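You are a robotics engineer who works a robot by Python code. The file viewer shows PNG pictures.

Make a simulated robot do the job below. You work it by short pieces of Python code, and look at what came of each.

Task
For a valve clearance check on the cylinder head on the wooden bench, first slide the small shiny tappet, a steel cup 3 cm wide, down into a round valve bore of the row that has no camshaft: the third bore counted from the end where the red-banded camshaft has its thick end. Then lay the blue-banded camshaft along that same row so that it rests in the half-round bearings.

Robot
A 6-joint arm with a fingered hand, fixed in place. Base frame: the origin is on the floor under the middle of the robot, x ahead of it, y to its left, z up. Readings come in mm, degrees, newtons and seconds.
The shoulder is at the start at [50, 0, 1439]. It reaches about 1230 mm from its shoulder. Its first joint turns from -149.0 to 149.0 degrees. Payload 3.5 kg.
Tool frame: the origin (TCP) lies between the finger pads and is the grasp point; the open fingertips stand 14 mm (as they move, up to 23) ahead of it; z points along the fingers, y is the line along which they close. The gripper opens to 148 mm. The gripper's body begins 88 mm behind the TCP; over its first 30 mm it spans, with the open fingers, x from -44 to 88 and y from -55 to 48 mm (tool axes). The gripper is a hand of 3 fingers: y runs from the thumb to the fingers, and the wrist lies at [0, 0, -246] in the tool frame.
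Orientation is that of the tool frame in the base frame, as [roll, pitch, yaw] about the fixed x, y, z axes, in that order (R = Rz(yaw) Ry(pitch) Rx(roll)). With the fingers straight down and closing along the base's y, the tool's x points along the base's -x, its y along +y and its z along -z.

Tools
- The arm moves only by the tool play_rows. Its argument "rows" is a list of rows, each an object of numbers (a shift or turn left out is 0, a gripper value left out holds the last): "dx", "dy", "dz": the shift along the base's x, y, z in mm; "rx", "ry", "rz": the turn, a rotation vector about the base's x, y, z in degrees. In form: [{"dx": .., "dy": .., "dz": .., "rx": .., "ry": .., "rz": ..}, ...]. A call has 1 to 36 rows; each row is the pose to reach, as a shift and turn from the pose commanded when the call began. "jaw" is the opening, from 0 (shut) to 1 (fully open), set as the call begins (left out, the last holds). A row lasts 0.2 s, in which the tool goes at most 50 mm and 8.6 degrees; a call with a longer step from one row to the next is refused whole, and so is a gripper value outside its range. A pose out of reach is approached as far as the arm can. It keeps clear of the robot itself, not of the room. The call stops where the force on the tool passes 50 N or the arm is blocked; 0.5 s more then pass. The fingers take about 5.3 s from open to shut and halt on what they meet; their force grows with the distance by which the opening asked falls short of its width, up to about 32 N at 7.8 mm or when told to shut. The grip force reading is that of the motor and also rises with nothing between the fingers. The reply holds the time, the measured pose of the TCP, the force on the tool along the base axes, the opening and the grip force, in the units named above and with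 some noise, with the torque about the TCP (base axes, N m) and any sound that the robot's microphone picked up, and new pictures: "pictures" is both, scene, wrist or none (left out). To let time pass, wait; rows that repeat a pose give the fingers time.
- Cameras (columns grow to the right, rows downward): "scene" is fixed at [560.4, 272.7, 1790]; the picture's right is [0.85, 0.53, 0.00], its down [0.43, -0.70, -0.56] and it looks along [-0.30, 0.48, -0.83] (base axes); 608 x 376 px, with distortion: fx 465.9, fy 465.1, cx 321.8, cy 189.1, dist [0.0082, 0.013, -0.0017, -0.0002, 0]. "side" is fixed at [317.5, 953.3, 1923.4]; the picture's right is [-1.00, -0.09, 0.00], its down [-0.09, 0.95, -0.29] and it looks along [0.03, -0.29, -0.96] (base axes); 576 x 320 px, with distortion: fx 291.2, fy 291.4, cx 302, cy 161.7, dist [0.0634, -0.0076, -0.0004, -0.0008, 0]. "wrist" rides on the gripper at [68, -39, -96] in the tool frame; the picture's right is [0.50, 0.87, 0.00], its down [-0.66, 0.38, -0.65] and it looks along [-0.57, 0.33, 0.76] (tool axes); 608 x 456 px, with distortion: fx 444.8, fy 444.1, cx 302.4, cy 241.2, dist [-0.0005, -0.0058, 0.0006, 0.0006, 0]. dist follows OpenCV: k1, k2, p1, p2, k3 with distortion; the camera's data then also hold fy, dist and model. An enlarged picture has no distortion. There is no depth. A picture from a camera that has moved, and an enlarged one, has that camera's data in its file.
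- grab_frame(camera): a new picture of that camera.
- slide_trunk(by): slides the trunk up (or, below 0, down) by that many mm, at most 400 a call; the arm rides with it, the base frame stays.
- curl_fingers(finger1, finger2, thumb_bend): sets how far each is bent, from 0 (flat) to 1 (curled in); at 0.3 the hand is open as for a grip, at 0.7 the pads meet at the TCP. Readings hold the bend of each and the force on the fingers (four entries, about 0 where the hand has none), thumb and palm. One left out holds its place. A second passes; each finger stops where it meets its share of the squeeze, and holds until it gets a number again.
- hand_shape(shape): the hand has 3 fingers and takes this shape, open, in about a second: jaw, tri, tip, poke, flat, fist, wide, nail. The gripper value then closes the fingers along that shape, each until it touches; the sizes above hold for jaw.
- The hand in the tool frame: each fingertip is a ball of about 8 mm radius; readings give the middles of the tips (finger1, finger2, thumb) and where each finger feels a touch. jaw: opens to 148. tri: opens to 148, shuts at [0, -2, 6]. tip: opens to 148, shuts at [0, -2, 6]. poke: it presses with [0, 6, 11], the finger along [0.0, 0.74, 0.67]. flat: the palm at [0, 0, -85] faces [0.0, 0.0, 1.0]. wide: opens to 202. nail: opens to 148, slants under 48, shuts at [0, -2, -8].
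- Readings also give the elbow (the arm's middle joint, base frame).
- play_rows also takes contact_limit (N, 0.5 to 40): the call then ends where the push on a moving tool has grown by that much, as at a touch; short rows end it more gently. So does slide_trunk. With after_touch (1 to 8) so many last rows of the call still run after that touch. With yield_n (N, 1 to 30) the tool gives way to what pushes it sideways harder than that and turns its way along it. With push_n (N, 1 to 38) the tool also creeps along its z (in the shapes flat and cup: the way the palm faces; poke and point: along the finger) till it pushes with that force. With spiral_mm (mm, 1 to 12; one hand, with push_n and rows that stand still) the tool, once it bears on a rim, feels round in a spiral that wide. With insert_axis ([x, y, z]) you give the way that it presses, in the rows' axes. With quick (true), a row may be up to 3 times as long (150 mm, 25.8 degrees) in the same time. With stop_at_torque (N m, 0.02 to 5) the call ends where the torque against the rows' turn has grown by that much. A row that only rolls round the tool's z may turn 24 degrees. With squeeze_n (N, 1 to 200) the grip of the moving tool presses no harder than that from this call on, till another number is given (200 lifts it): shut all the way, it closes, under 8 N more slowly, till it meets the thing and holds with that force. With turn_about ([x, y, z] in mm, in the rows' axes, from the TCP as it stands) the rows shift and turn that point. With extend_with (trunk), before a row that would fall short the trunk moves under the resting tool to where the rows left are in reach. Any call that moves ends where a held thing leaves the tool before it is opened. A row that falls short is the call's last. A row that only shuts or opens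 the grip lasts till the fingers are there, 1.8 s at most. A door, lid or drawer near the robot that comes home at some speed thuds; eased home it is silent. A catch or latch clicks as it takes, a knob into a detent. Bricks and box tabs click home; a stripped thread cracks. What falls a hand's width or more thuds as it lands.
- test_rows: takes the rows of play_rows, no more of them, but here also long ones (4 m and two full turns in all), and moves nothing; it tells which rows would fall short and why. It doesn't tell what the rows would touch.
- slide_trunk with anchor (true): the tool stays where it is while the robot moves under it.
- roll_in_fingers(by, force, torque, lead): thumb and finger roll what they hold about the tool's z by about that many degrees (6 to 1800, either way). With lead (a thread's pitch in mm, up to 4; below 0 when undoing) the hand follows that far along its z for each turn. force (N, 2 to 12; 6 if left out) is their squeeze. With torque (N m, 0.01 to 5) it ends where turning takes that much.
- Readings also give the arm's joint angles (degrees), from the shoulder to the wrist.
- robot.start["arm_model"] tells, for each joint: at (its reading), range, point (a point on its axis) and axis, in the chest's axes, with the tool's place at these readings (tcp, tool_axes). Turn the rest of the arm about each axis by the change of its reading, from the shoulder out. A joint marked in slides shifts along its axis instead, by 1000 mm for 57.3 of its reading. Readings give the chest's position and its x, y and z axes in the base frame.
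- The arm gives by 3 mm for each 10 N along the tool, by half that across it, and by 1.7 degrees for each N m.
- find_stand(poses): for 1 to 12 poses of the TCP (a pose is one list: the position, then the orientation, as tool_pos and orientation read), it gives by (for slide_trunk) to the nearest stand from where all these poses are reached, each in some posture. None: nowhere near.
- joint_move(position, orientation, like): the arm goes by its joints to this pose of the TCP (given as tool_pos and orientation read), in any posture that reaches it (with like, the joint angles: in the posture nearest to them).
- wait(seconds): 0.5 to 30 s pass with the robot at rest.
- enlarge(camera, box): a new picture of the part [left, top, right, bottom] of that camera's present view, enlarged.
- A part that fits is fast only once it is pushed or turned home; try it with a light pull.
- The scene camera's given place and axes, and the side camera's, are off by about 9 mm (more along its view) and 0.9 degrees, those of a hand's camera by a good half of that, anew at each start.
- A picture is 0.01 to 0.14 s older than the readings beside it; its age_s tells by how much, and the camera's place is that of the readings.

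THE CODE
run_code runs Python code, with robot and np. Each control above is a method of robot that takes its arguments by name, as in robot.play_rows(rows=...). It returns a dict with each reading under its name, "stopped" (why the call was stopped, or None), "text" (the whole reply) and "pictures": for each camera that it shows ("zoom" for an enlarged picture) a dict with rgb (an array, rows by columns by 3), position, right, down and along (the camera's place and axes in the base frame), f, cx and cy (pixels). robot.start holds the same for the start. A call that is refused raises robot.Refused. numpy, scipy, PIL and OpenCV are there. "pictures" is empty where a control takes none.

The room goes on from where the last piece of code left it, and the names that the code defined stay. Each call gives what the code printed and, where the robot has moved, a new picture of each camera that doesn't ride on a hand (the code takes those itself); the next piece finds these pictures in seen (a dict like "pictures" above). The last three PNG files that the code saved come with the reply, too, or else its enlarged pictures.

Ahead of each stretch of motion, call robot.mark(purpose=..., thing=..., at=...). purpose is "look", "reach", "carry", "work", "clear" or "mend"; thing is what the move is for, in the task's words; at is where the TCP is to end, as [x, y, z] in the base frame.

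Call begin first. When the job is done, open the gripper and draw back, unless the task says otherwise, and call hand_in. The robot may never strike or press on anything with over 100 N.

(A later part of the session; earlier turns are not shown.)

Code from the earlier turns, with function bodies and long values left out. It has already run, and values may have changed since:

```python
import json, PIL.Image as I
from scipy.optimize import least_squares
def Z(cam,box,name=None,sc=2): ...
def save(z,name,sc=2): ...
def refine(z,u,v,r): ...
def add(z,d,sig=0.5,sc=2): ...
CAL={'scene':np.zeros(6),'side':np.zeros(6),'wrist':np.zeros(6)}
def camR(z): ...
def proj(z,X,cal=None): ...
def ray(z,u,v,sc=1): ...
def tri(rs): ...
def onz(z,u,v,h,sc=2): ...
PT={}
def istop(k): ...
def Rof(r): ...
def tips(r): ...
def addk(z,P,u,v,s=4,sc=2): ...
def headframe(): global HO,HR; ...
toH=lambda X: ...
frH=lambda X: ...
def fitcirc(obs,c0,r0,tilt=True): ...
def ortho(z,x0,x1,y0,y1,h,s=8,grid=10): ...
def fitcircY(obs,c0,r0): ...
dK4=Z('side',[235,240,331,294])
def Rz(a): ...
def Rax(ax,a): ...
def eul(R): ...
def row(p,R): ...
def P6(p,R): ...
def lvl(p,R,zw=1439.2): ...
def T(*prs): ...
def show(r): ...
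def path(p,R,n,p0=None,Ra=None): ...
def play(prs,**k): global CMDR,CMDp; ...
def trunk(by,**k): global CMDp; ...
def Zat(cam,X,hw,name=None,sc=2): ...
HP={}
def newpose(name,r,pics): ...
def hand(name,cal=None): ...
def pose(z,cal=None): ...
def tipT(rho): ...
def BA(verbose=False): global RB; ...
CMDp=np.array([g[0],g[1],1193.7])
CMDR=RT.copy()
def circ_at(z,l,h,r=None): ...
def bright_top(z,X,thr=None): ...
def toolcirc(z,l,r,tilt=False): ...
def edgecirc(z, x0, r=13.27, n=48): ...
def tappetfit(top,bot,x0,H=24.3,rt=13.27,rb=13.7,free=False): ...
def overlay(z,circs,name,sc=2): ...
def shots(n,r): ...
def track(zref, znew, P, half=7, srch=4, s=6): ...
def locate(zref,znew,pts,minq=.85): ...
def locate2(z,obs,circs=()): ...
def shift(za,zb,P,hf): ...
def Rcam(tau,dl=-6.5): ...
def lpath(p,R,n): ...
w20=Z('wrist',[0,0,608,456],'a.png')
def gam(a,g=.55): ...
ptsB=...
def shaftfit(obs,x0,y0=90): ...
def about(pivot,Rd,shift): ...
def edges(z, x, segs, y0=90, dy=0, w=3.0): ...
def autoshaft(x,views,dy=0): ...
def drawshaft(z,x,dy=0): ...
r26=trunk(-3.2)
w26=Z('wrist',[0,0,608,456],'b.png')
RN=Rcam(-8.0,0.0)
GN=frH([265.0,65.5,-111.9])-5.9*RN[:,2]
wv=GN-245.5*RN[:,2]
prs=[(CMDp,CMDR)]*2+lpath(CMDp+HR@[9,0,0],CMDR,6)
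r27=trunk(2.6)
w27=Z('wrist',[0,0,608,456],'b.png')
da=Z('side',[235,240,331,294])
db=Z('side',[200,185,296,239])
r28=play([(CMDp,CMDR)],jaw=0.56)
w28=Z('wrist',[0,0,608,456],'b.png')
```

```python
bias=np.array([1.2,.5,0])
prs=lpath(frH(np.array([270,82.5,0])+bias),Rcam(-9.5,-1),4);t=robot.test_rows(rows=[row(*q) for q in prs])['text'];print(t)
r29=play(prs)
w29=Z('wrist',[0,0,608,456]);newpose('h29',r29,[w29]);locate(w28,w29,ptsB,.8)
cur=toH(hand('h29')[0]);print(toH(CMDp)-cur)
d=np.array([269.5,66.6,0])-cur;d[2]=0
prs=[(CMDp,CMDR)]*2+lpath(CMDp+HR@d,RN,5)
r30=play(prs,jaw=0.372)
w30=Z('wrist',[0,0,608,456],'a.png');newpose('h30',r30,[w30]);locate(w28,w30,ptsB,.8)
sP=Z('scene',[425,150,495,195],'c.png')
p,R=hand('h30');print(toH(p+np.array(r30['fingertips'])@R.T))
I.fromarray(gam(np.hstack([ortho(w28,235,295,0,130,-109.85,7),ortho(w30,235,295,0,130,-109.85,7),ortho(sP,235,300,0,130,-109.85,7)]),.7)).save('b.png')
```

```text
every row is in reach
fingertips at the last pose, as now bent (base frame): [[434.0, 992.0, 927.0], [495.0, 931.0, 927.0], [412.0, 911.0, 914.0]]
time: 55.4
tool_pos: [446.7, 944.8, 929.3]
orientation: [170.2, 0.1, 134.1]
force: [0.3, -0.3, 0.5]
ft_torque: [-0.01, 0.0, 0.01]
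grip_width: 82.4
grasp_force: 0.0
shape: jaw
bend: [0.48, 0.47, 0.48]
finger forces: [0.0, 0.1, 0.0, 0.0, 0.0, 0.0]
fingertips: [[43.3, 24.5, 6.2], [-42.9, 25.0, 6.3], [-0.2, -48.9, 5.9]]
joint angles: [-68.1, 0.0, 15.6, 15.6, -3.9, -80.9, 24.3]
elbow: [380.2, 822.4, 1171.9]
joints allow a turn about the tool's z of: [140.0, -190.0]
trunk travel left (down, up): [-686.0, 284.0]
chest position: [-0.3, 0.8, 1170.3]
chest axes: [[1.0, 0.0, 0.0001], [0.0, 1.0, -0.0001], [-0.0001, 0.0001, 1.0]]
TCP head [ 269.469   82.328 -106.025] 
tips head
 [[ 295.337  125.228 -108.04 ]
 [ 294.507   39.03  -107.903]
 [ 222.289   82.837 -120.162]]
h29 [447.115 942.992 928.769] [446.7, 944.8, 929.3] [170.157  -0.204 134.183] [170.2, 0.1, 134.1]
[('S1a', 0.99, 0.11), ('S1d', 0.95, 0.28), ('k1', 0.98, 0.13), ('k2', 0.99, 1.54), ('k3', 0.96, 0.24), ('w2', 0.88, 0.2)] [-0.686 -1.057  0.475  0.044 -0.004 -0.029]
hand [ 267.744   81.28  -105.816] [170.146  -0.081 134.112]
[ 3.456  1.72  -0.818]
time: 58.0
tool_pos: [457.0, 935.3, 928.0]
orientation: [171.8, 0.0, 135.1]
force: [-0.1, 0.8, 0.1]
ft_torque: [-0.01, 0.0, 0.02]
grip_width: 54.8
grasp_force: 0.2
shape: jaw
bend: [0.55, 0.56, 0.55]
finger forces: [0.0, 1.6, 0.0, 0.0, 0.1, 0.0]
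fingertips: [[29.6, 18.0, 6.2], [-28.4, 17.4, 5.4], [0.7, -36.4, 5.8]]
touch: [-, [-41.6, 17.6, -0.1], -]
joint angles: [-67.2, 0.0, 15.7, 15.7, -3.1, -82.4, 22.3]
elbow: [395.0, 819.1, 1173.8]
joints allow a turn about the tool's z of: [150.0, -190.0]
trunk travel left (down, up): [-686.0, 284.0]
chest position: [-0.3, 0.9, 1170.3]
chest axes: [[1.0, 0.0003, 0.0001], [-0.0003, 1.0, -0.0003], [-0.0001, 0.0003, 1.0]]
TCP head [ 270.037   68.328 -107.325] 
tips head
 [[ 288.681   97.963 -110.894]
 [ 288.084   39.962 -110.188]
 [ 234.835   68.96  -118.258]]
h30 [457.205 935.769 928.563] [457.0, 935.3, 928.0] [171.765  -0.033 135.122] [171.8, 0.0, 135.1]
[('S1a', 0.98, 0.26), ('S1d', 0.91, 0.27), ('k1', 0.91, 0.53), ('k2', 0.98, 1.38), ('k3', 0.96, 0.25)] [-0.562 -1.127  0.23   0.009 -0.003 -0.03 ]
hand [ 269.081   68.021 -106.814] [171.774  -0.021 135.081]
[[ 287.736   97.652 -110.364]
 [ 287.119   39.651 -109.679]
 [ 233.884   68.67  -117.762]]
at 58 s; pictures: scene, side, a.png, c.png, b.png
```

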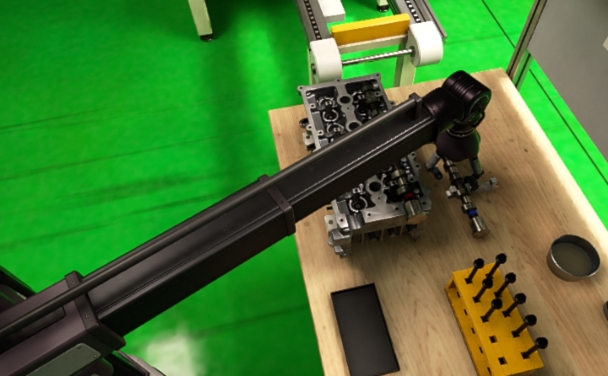

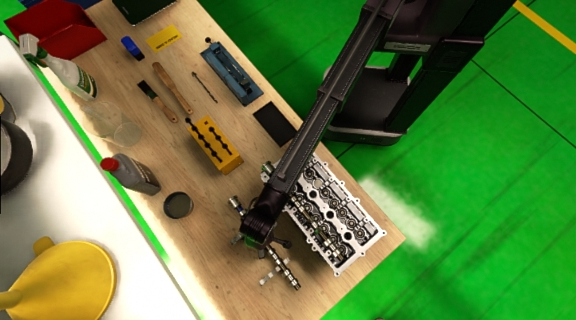

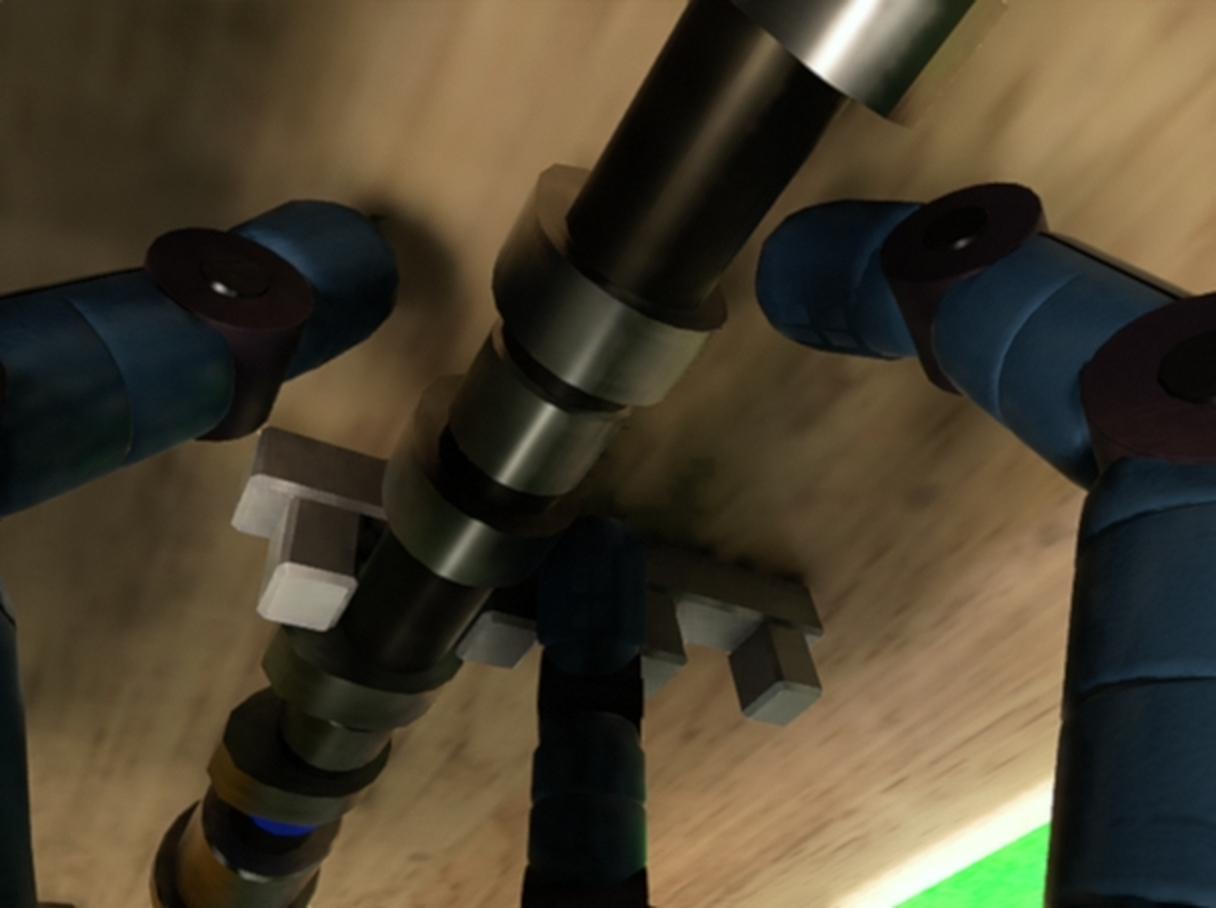

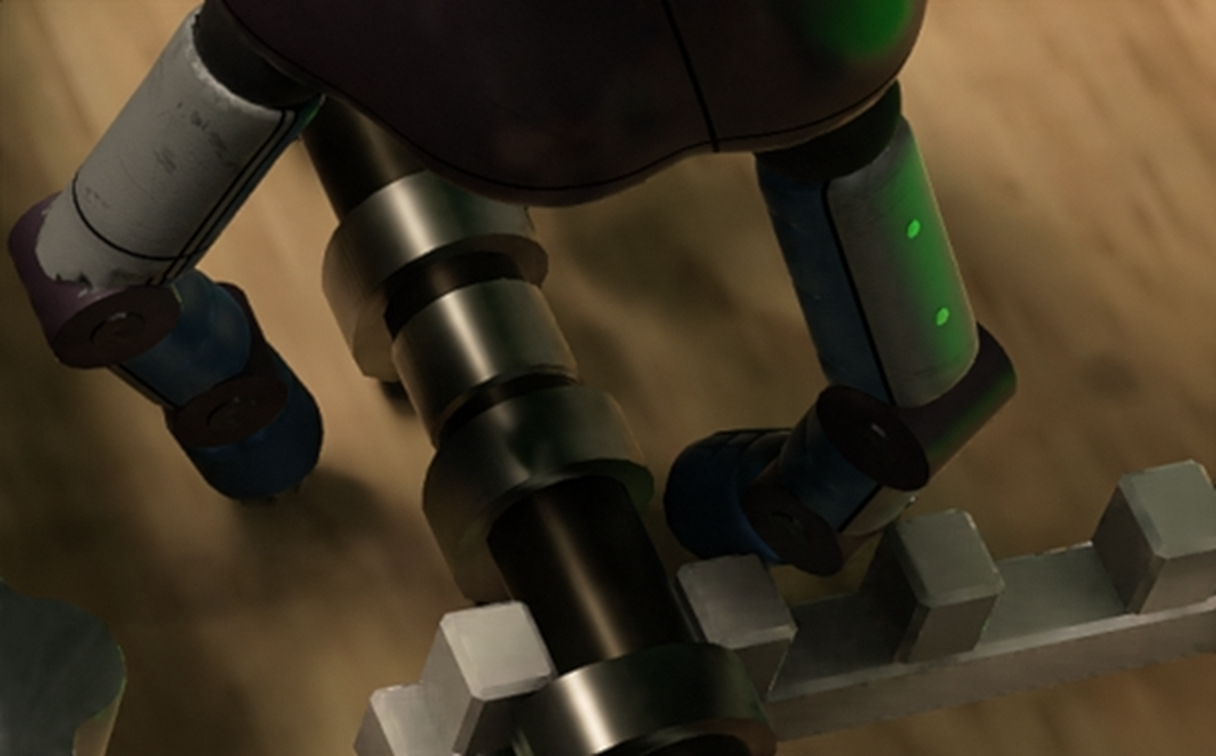

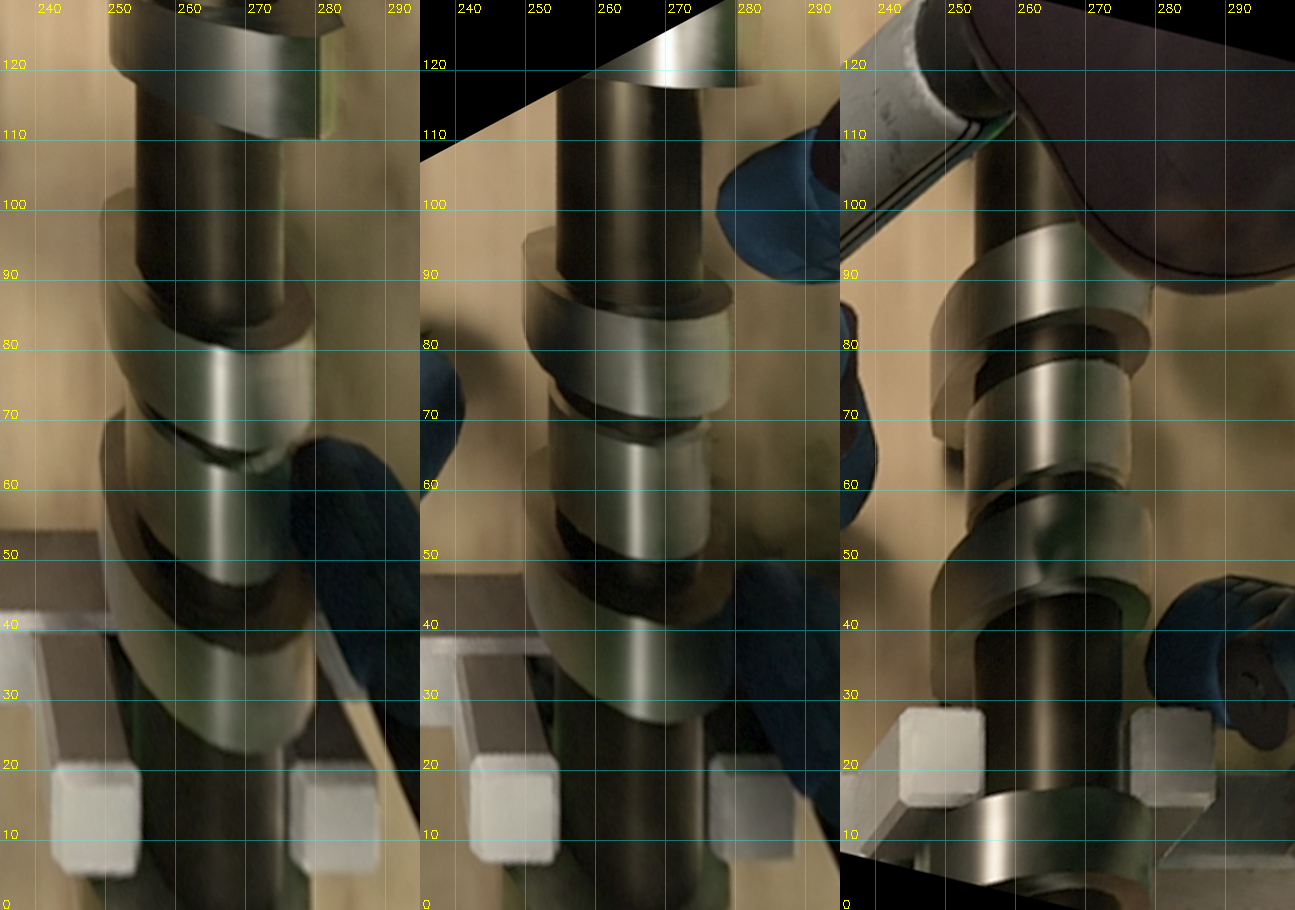

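```python
RN=Rcam(-17.0,0.0); GN=frH([265.3,65.7,-111.0])-5.9*RN[:,2]
robot.mark(purpose='mend',thing='blue-banded camshaft',at=[float(v) for v in GN])
cur=toH(hand('h30')[0])-[0,0.9,0]; d=toH(GN)-cur;d[2]=0
prs=lpath(CMDp+HR@d,RN,5);t=robot.test_rows(rows=[row(*q) for q in prs])['text'];print(t)
r31=play(prs)
w31=Z('wrist',[0,0,608,456],'a.png');newpose('h31',r31,[w31])
ptsC=[(k,PT[k],8) for k in ('S1a','S1d')]+[('k1',frH([236,26,-121]),6),('k3',frH([325,26,-121]),8),('L4',frH([264.9,90.8,-96.5]),5),('L3',frH([264.9,40.5,-96.5]),5),('J',frH([264.9,73,-99.2]),5),('blue',frH([264.9,-50,-100]),8)]
locate(w30,w31,ptsC,.8)
sP=Z('scene',[425,150,495,195],'c.png')
p,R=hand('h31');print(toH(p+np.array(r31['fingertips'])@R.T),toH(p+5.9*R[:,2]))
```

```text
every row is in reach
fingertips at the last pose, as now bent (base frame): [[447.0, 964.0, 935.0], [489.0, 923.0, 935.0], [432.0, 907.0, 919.0]]
time: 59.6
tool_pos: [455.2, 930.3, 935.3]
orientation: [162.8, 0.1, 135.0]
force: [-1.2, 1.4, 1.4]
ft_torque: [-0.05, -0.03, 0.01]
grip_width: 55.2
grasp_force: 0.0
shape: jaw
bend: [0.55, 0.55, 0.55]
finger forces: [0.0, 1.8, 0.0, 0.0, 0.0, 0.0]
fingertips: [[29.6, 18.0, 6.2], [-31.2, 15.4, 5.4], [0.7, -36.4, 5.8]]
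touch: [-, [-38.0, 15.6, 10.6], -]
joint angles: [-68.1, 0.0, 14.5, 14.5, -6.9, -74.2, 24.0]
elbow: [364.6, 787.3, 1170.9]
joints allow a turn about the tool's z of: [140.0, -190.0]
trunk travel left (down, up): [-686.0, 284.0]
chest position: [-0.4, 0.8, 1170.3]
chest axes: [[1.0, 0.0, 0.0002], [0.0, 1.0, -0.0002], [-0.0002, 0.0002, 1.0]]
TCP head [ 265.229   66.064 -100.025] 
tips head
 [[ 284.253   95.666 -100.677]
 [ 281.542   34.866 -100.575]
 [ 232.172   66.73  -116.331]]
h31 [454.929 929.756 937.597] [455.2, 930.3, 935.3] [162.864  -0.005 135.113] [162.8, 0.1, 135.0]
[('S1a', 0.98, 3.37), ('S1d', 0.96, 1.26), ('k1', 0.92, 3.19), ('k3', 0.97, 4.04), ('L4', 0.9, 4.53), ('L3', 0.92, 1.74), ('J', 0.97, 0.1), ('blue', 0.98, 0.1)] [ 0.47  -0.532  0.748 -0.008  0.23  -0.092]
hand [264.897  65.259 -98.128] [163.     -0.11  134.964]
[[ 283.937   94.851  -98.738]
 [ 281.189   34.053  -98.849]
 [ 231.784   66.005 -114.315]] [ 266.622   65.269 -103.77 ]
at 60 s; pictures: scene, side, a.png, c.png
```

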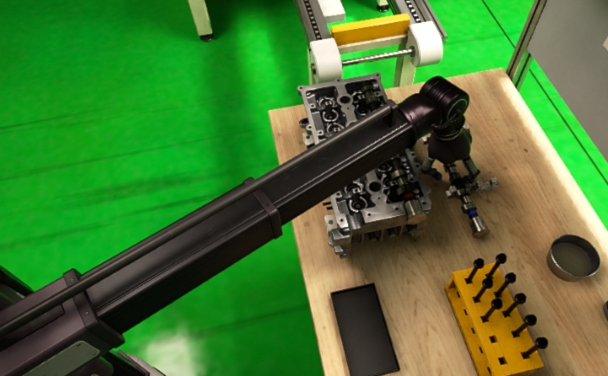

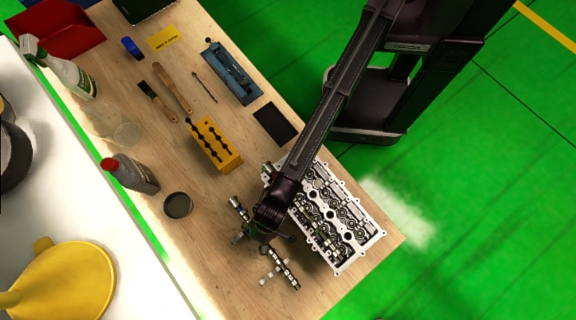

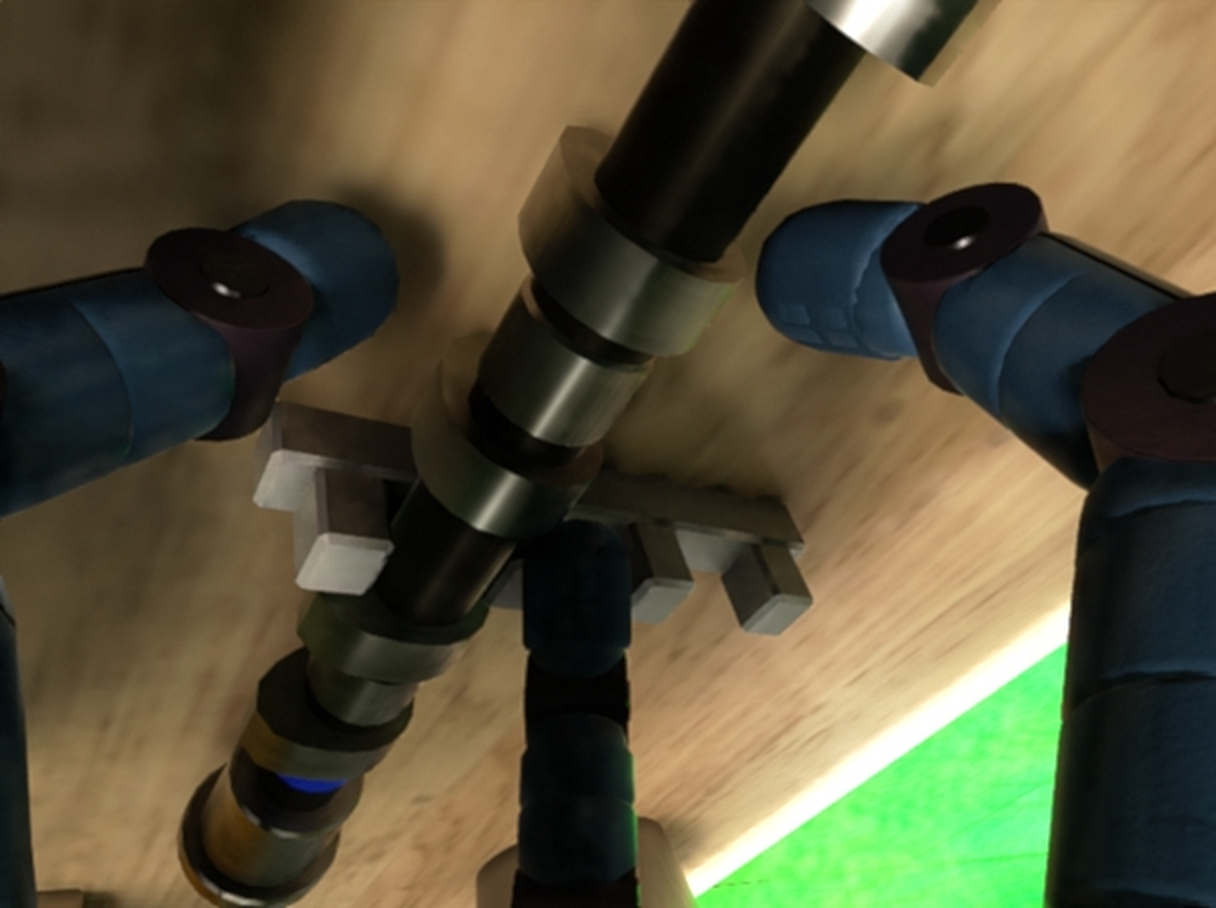

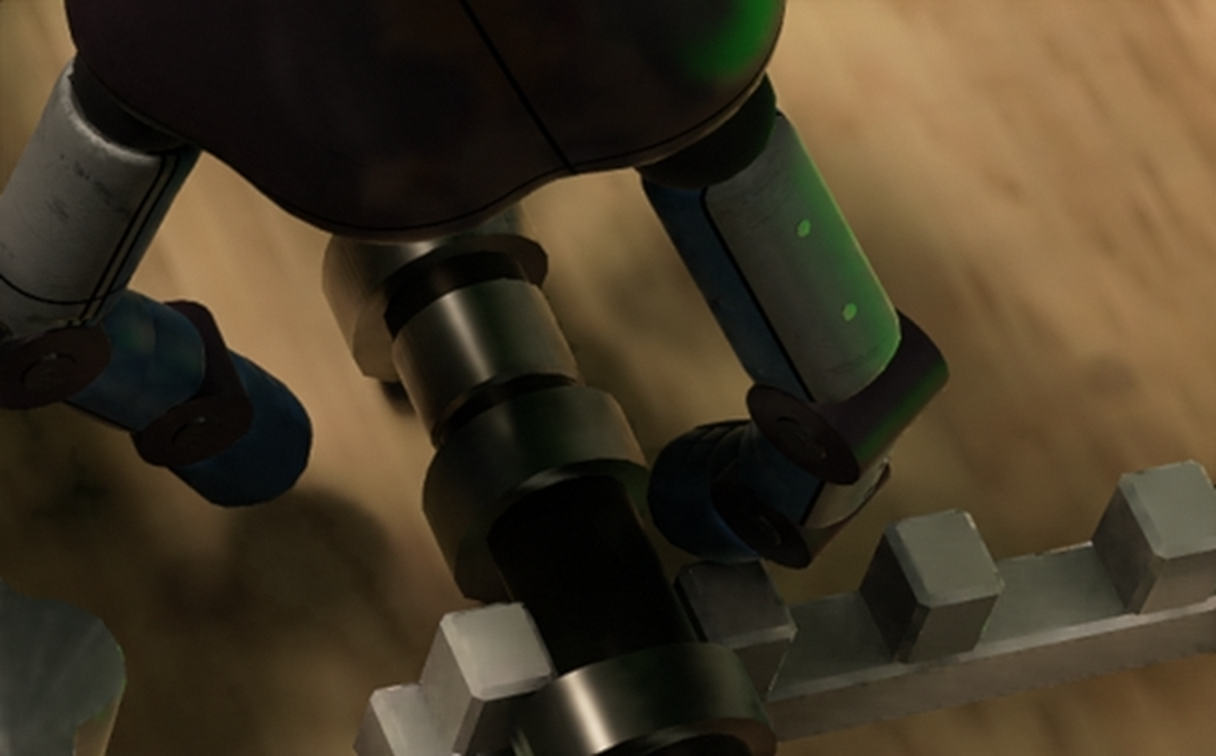

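```python
def locate3(z,obs,x,segs,dy):
    n=z['hp']
    for w in (3,2):
        locate2(z,obs) if w==3 else None
        sil=[(r,(np.array(l)+.5)/2-.5) for _,r,l in edges(z,x,segs,dy=dy,w=w) if len(l)]
        c=frH([x[0],90,x[1]]);a=HR@[x[2],1,x[3]]
        def f(e):
            cal=dict(CAL,**{n:e}); r=[(proj(zz,P,cal)-(np.array(uv)+.5)/2+.5)/s for zz,P,uv,s in obs];p,R=pose(z,cal)
            for rad,l in sil:
                d=np.c_[(l[:,0]-z['cx'])/z['f'],(l[:,1]-z['cy'])/z['f'],np.ones(len(l))]@R.T;nn=np.cross(a,d)
                r.append((abs(nn@(p-c))/np.linalg.norm(nn,axis=1)-rad)/.3)
            return np.concatenate(r+[e/[1.5,1.5,1.5,.1,.1,.1]])
        s=least_squares(f,HP[n]['e'],loss='cauchy');HP[n]['e']=s.x
    print(s.fun.round(1));p,R=hand(n);print('hand',toH(p),'centre',toH(p+5.9*R[:,2]))
X0=np.array([264.9,-109.85,0,0]);SEGw=[(92,108,9.75),(54,64,10.7),(-93,-75,15)]
HP['h31']['e']=np.zeros(6)
locate3(w31,[(w31,PT['S1a'],(344,563),.6),(w31,PT['S1d'],(777,614),.6),(w31,PT['S1c'],(660,603),1)],X0,SEGw,5.8)
locate3(w30,[(w30,PT['S1a'],(307,596),.6),(w30,PT['S1d'],(782,702),.6)],X0,SEGw,5.8)
p,R=hand('h31');print(toH(p+np.array(r31['fingertips'])@R.T),toH(p+R@[-38,15.6,10.6]),proj(sP,p+np.array(r31['fingertips'])@R.T)*2)
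```

```text
[ 0.1  0.2  0.4  0.3 -2.  -1.3  0.2 -1.   0.2 -0.  -0.   0. ]
hand [264.043  64.64  -98.516] [162.832   0.049 135.057]
[-1.8 -0.2 -3.  -0.1 -3.9 -1.6 -0.6 -1.7 -0.8 -2.2 -2.2 -0.3 -0.5 -0.1 -0.5 -0.1 -0.3  1.1  0.1  0.7  4.4 -1.3 -1.5 -0.2 -0.6  0.8 -0.   0.2  0.1]
hand [264.046  65.567 -97.707] centre [ 265.786   65.565 -103.344]
[-0.1  0.1 -0.  -0.1 -0.1 -0.9  0.2 -0.   0.  -0. ]
hand [ 269.209   67.622 -106.694] [171.786  -0.015 135.11 ]
[-1.3 -0.5 -0.9 -0.3 -0.3 -1.4 -0.3 -1.7 -0.6 -2.8 -0.9 -1.4  0.  -1.4  0.2  2.5  1.1 -0.6  1.8  4.6 -0.4 -2.7 -0.  -0.8  0.2 -0.1  0.   0.4]
hand [ 269.414   67.583 -106.671] centre [ 270.256   67.586 -112.511]
[[ 283.035   95.192  -98.343]
 [ 280.395   34.388  -98.303]
 [ 230.975   66.212 -113.985]] [ 282.128   27.587 -103.208] [[550.234 116.262]
 [704.192 477.767]
 [240.192 426.466]]
at 60 s; pictures: none, as the robot has not moved
```

```python
r32=trunk(-6.9)
w32=Z('wrist',[0,0,608,456],'a.png');newpose('h32',r32,[w32]);locate(w31,w32,ptsC,.8)
sP=Z('scene',[425,150,495,195],'c.png')
p,R=hand('h32');print(toH(p+np.array(r32['fingertips'])@R.T),toH(p+5.9*R[:,2]))
```

```text
time: 60.5
tool_pos: [454.3, 931.3, 930.3]
orientation: [162.6, 0.1, 135.0]
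force: [-2.3, 1.0, 3.8]
ft_torque: [-0.03, -0.15, 0.04]
grip_width: 55.8
grasp_force: 0.0
shape: jaw
bend: [0.55, 0.55, 0.55]
finger forces: [0.1, 4.6, 0.0, 0.0, 0.1, 0.0]
fingertips: [[30.7, 17.9, 5.9], [-30.6, 19.1, 5.7], [0.7, -36.4, 5.8]]
touch: [-, [-38.3, 19.2, 6.1], -]
joint angles: [-68.2, 0.0, 14.5, 14.5, -7.2, -74.1, 24.1]
elbow: [366.6, 786.3, 1166.0]
trunk travel left (down, up): [-679.0, 291.0]
chest position: [0.1, -0.2, 1163.4]
chest axes: [[1.0, 0.0001, 0.0003], [-0.0001, 1.0, -0.0001], [-0.0003, 0.0001, 1.0]]
TCP head [ 265.3     67.408 -105.025] 
tips head
 [[ 284.14    98.11  -105.356]
 [ 285.235   36.811 -104.699]
 [ 232.3     68.073 -121.446]]
h32 [453.699 929.454 929.417] [454.3, 931.3, 930.3] [162.694   0.101 135.073] [162.6, 0.1, 135.0]
[('S1a', 0.99, 0.38), ('S1d', 0.97, 0.06), ('k1', 0.92, 0.31), ('k3', 0.99, 0.06), ('L4', 0.86, 1.21), ('L3', 0.99, 2.22), ('J', 0.99, 2.12), ('blue', 0.99, 0.66)] [-0.143 -1.145  0.829  0.002 -0.088  0.23 ]
hand [ 263.523   66.259 -104.638] [162.584   0.161 135.266]
[[ 282.221   97.048 -104.996]
 [ 283.601   35.756 -104.273]
 [ 230.525   66.754 -121.069]] [ 265.289   66.251 -110.267]
at 61 s; pictures: scene, side, a.png, c.png
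```

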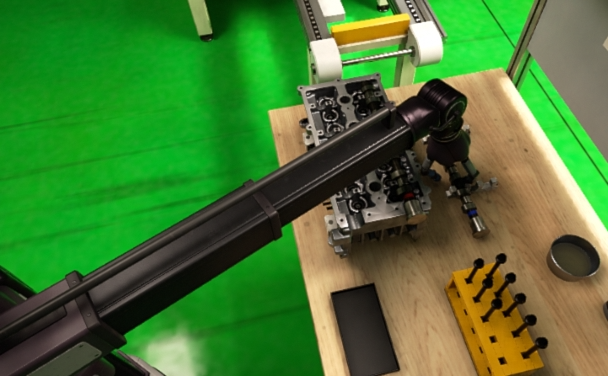

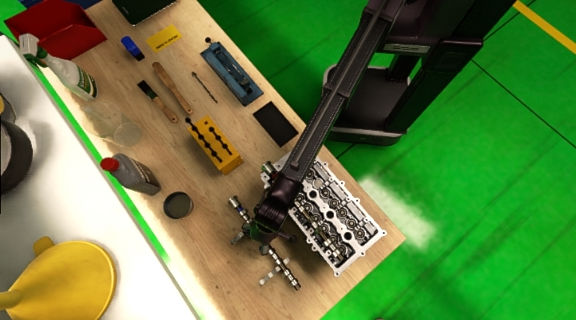

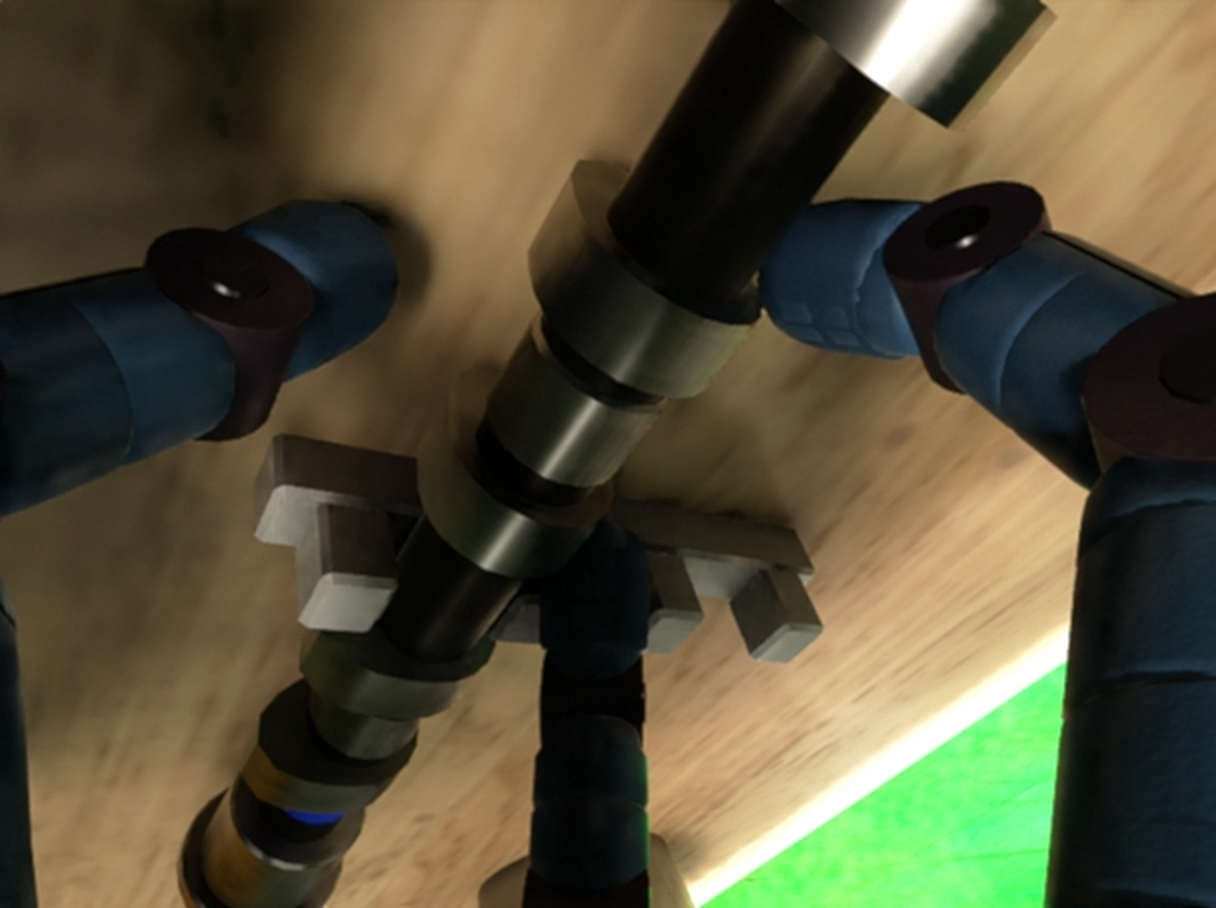

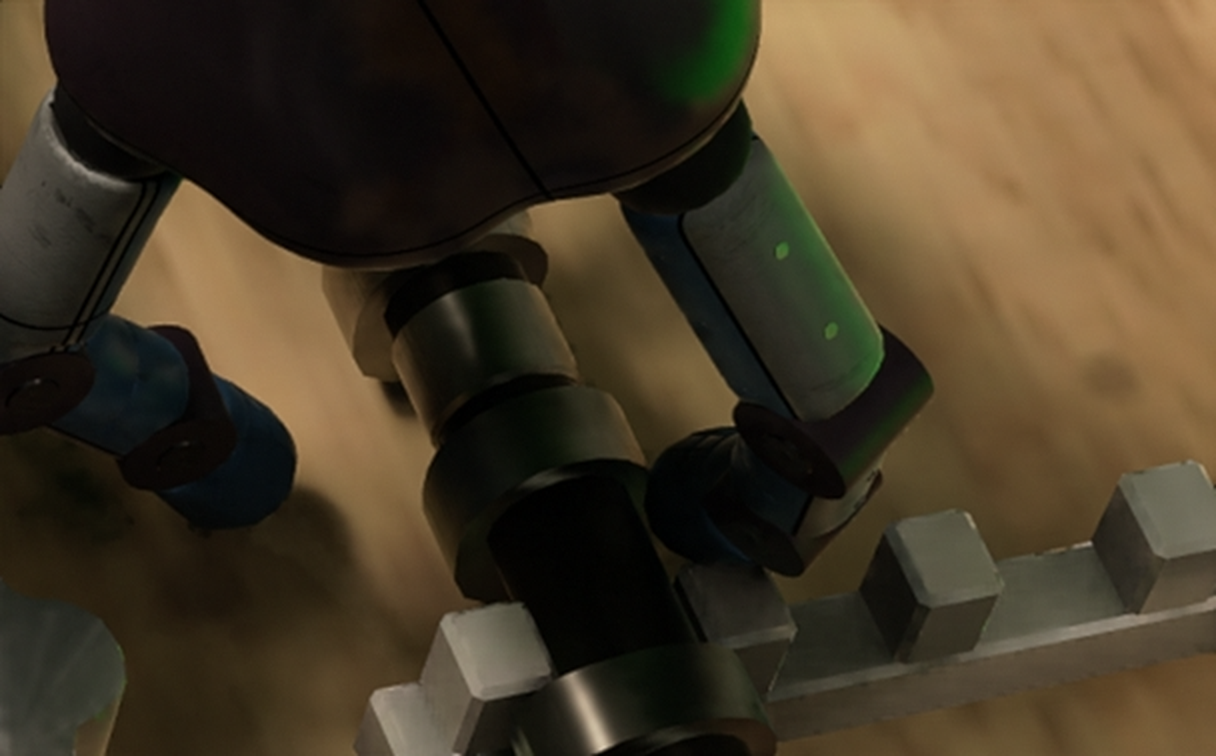

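```python
r33=play([(CMDp,CMDR)]*2,jaw=0.0,squeeze_n=12)
w33=Z('wrist',[0,0,608,456],'a.png');newpose('h33',r33,[w33]);locate(w32,w33,ptsC[:4]+ptsB[3:4]+ptsB[5:],.8)
sP=Z('scene',[425,150,495,195],'c.png')
p,R=hand('h33');print(toH(p+np.array(r33['fingertips'])@R.T),toH(p+5.9*R[:,2]),np.array(r33['force'])@HR)
```

```text
time: 63.1
tool_pos: [454.8, 930.0, 929.2]
orientation: [162.8, 0.1, 135.2]
force: [-1.5, 2.0, 0.5]
mean force: [-0.67, 1.77, 1.71]
ft_torque: [-0.02, 0.01, 0.14]
grip_width: 35.9
grasp_force: 12.4
shape: jaw
bend: [0.57, 0.59, 0.64]
finger forces: [8.8, 7.0, 0.1, 0.1, 11.6, 0.1]
fingertips: [[27.4, 15.7, 5.4], [-23.4, 18.2, 4.0], [0.2, -17.4, 4.8]]
touch: [[23.1, 12.0, 5.2], [-23.3, 11.9, 3.3], [-0.1, -11.2, 5.5]]
joint angles: [-68.1, 0.0, 14.5, 14.5, -6.8, -74.1, 23.9]
elbow: [366.7, 785.8, 1165.1]
joints allow a turn about the tool's z of: [140.0, -190.0]
trunk travel left (down, up): [-679.0, 291.0]
chest position: [0.4, 0.2, 1163.3]
chest axes: [[1.0, 0.0001, 0.0], [-0.0001, 1.0, -0.0005], [0.0, 0.0005, 1.0]]
TCP head [ 264.734   66.135 -106.125] 
tips head
 [[ 281.229   93.594 -106.689]
 [ 283.388   42.805 -104.524]
 [ 249.531   66.262 -115.856]]
h33 [453.888 931.133 929.842] [454.8, 930.0, 929.2] [162.779  -0.133 135.215] [162.8, 0.1, 135.2]
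[('S1a', 0.99, 0.04), ('S1d', 0.98, 0.59), ('k3', 0.98, 0.06), ('k2', 0.99, 0.62), ('w2', 0.91, 6.39)] [-0.285 -0.58   0.773  0.019 -0.006 -0.   ]
hand [ 264.2     66.65  -105.031] [162.772  -0.026 135.207]
[[ 280.692   94.113 -105.526]
 [ 282.857   43.32  -103.472]
 [ 249.002   66.797 -114.769]] [ 265.948   66.659 -110.666] [0.353 2.475 0.5  ]
at 63 s; pictures: scene, side, a.png, c.png
```

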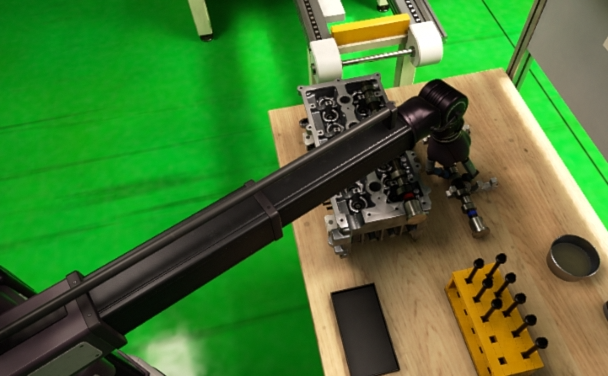

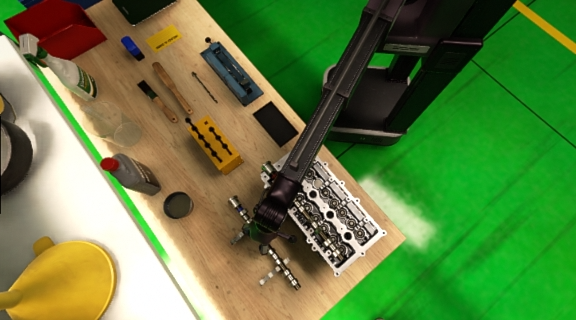

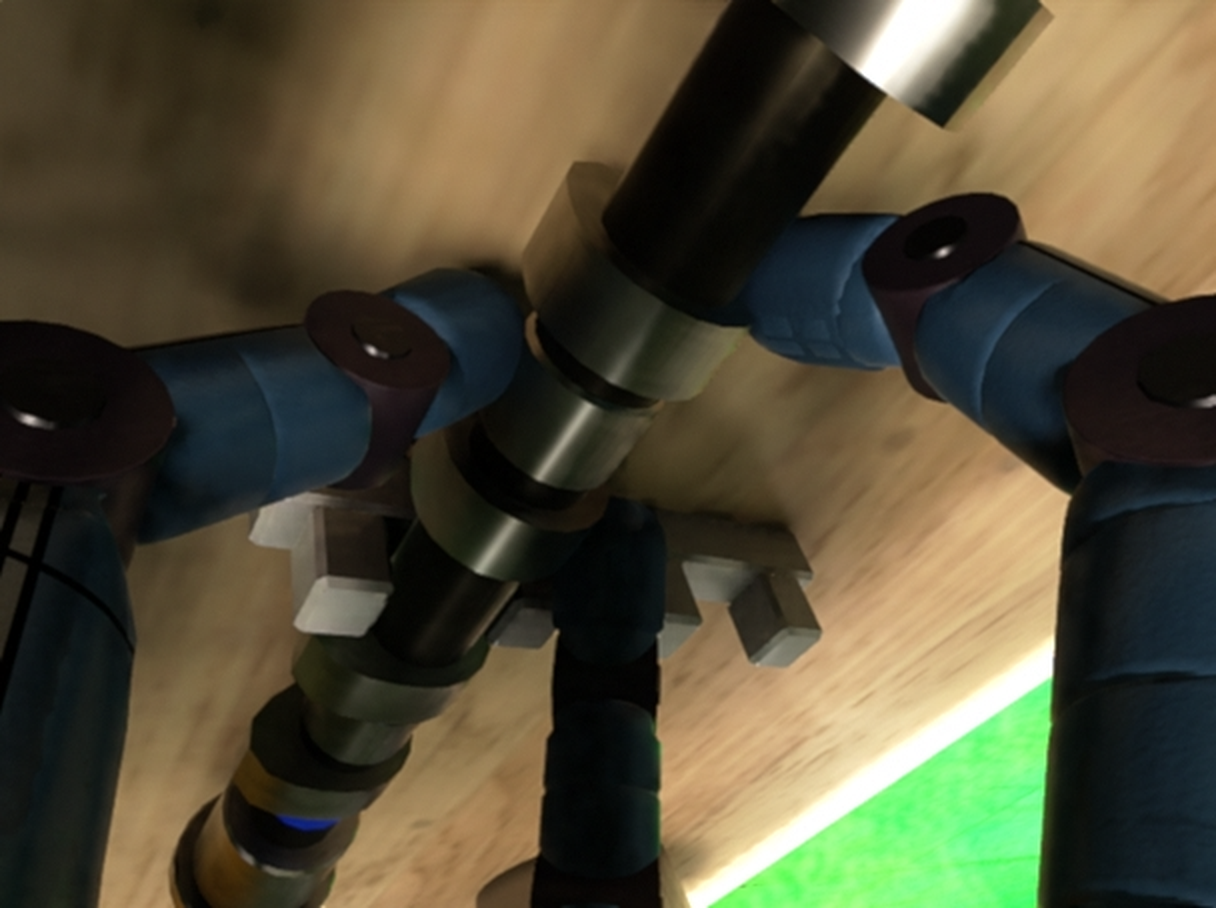

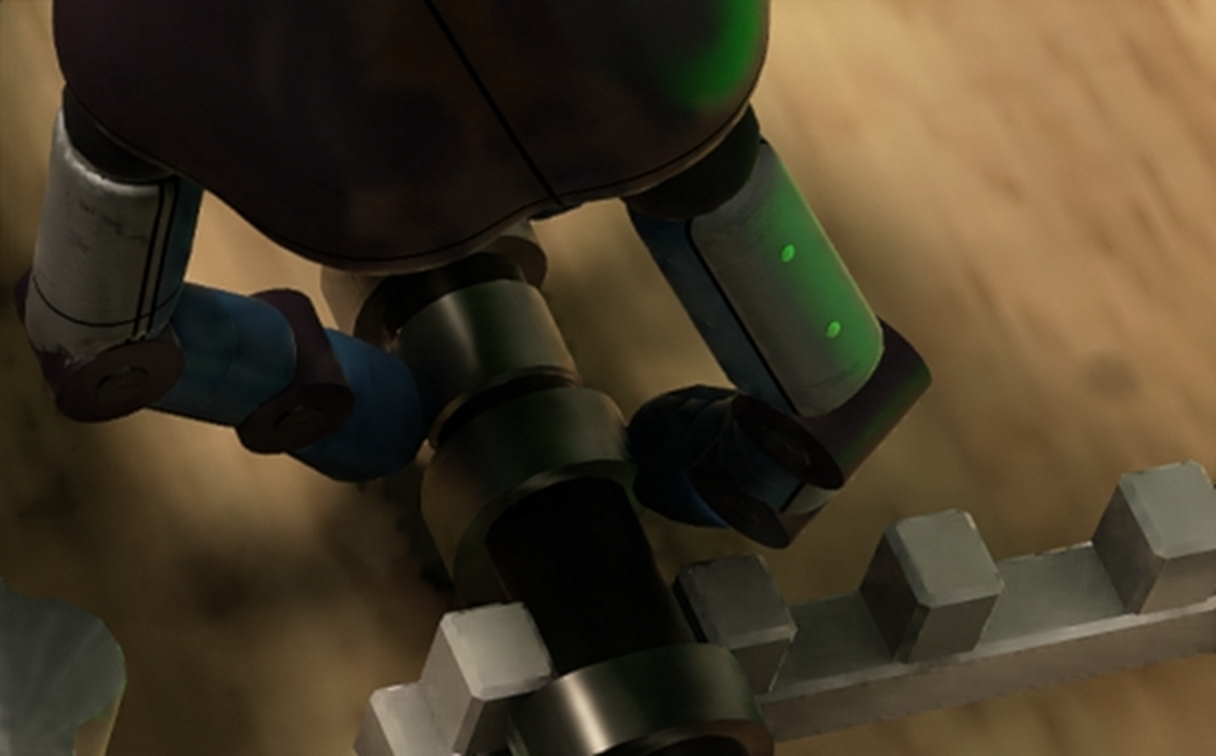

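```python
prs=[(CMDp,CMDR)]*4+lpath(CMDp+HR@[-6.0,-0.5,0],CMDR,3)
r34=play(prs,jaw=0.40)
r34=trunk(-2.0)
w34=Z('wrist',[0,0,608,456],'a.png');newpose('h34',r34,[w34]);locate(w32,w34,ptsC[:4]+ptsB[3:4],.8)
sP=Z('scene',[425,150,495,195],'c.png')
p,R=hand('h34');print(toH(p+np.array(r34['fingertips'])@R.T),toH(p+5.9*R[:,2]),np.array(r34['force'])@HR)
da=Z('side',[235,240,331,294]); db=Z('side',[200,185,296,239])
I.fromarray(gam(np.hstack([ortho(da,235,295,140,280,-109.85,7),ortho(db,235,295,-115,25,-109.85,7),ortho(sP,235,300,-20,120,-109.85,7)]),.7)).save('b.png')
```

```text
time: 66.1
tool_pos: [447.1, 929.4, 929.0]
orientation: [162.5, 0.1, 135.7]
force: [-4.6, 10.9, 3.9]
ft_torque: [-0.09, -0.19, 0.38]
grip_width: 61.9
grasp_force: 0.1
shape: jaw
bend: [0.54, 0.51, 0.54]
finger forces: [1.3, 11.2, 0.1, 0.1, 0.0, 0.0]
fingertips: [[32.1, 19.7, 6.1], [-34.9, 24.2, 6.0], [-0.1, -36.4, 5.3]]
touch: [[31.6, 13.9, 7.4], [-44.6, 23.1, 7.1], -]
joint angles: [-68.4, 0.0, 14.4, 14.4, -7.0, -73.8, 23.7]
elbow: [361.9, 781.3, 1163.4]
joints allow a turn about the tool's z of: [140.0, -190.0]
trunk travel left (down, up): [-679.0, 291.0]
chest position: [-0.6, 0.9, 1165.1]
chest axes: [[1.0, 0.0003, 0.0006], [-0.0003, 1.0, -0.0007], [-0.0006, 0.0007, 1.0]]
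TCP head [ 258.864   71.154 -106.325] 
tips head
 [[ 279.088  103.507 -106.275]
 [ 284.179   36.568 -104.71 ]
 [ 225.747   70.616 -122.325]]
time: 67.0
tool_pos: [447.3, 930.8, 927.6]
orientation: [162.0, 0.3, 135.8]
force: [-4.8, 12.6, 10.5]
ft_torque: [-0.08, -0.39, 0.37]
grip_width: 62.3
grasp_force: 0.1
shape: jaw
bend: [0.54, 0.51, 0.54]
finger forces: [2.9, 15.2, 0.1, 0.0, 0.1, 0.1]
fingertips: [[32.1, 19.7, 6.1], [-36.0, 23.9, 6.1], [-0.1, -36.4, 5.3]]
touch: [[32.9, 13.8, 6.8], [-44.6, 23.4, 5.6], -]
joint angles: [-68.5, 0.0, 14.4, 14.4, -7.4, -73.6, 23.7]
elbow: [357.7, 780.5, 1160.1]
trunk travel left (down, up): [-677.0, 293.0]
chest position: [0.1, 0.3, 1162.2]
chest axes: [[1.0, 0.0003, 0.0009], [-0.0003, 1.0, -0.0002], [-0.0009, 0.0002, 1.0]]
TCP head [ 259.996   72.003 -107.725] 
tips head
 [[ 280.161  104.392 -107.607]
 [ 285.117   36.363 -105.953]
 [ 227.021   71.352 -124.013]]
h34 [448.421 929.911 929.215] [447.3, 930.8, 927.6] [162.005   0.352 135.926] [162.0, 0.3, 135.8]
[('S1a', 0.98, 0.41), ('S1d', 0.99, 0.21), ('k1', 0.99, 0.51), ('k3', 0.97, 0.47), ('k2', 1.0, 0.08)] [-0.025 -0.692  1.326 -0.011  0.014  0.045]
hand [ 259.571   70.821 -105.592] [162.02    0.324 135.908]
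[[ 279.675  103.248 -105.494]
 [ 284.759   35.229 -103.813]
 [ 226.591   70.101 -121.868]] [ 261.392   70.818 -111.204] [ 5.513 12.305 10.5  ]
at 67 s; pictures: scene, side, a.png, c.png, b.png
```

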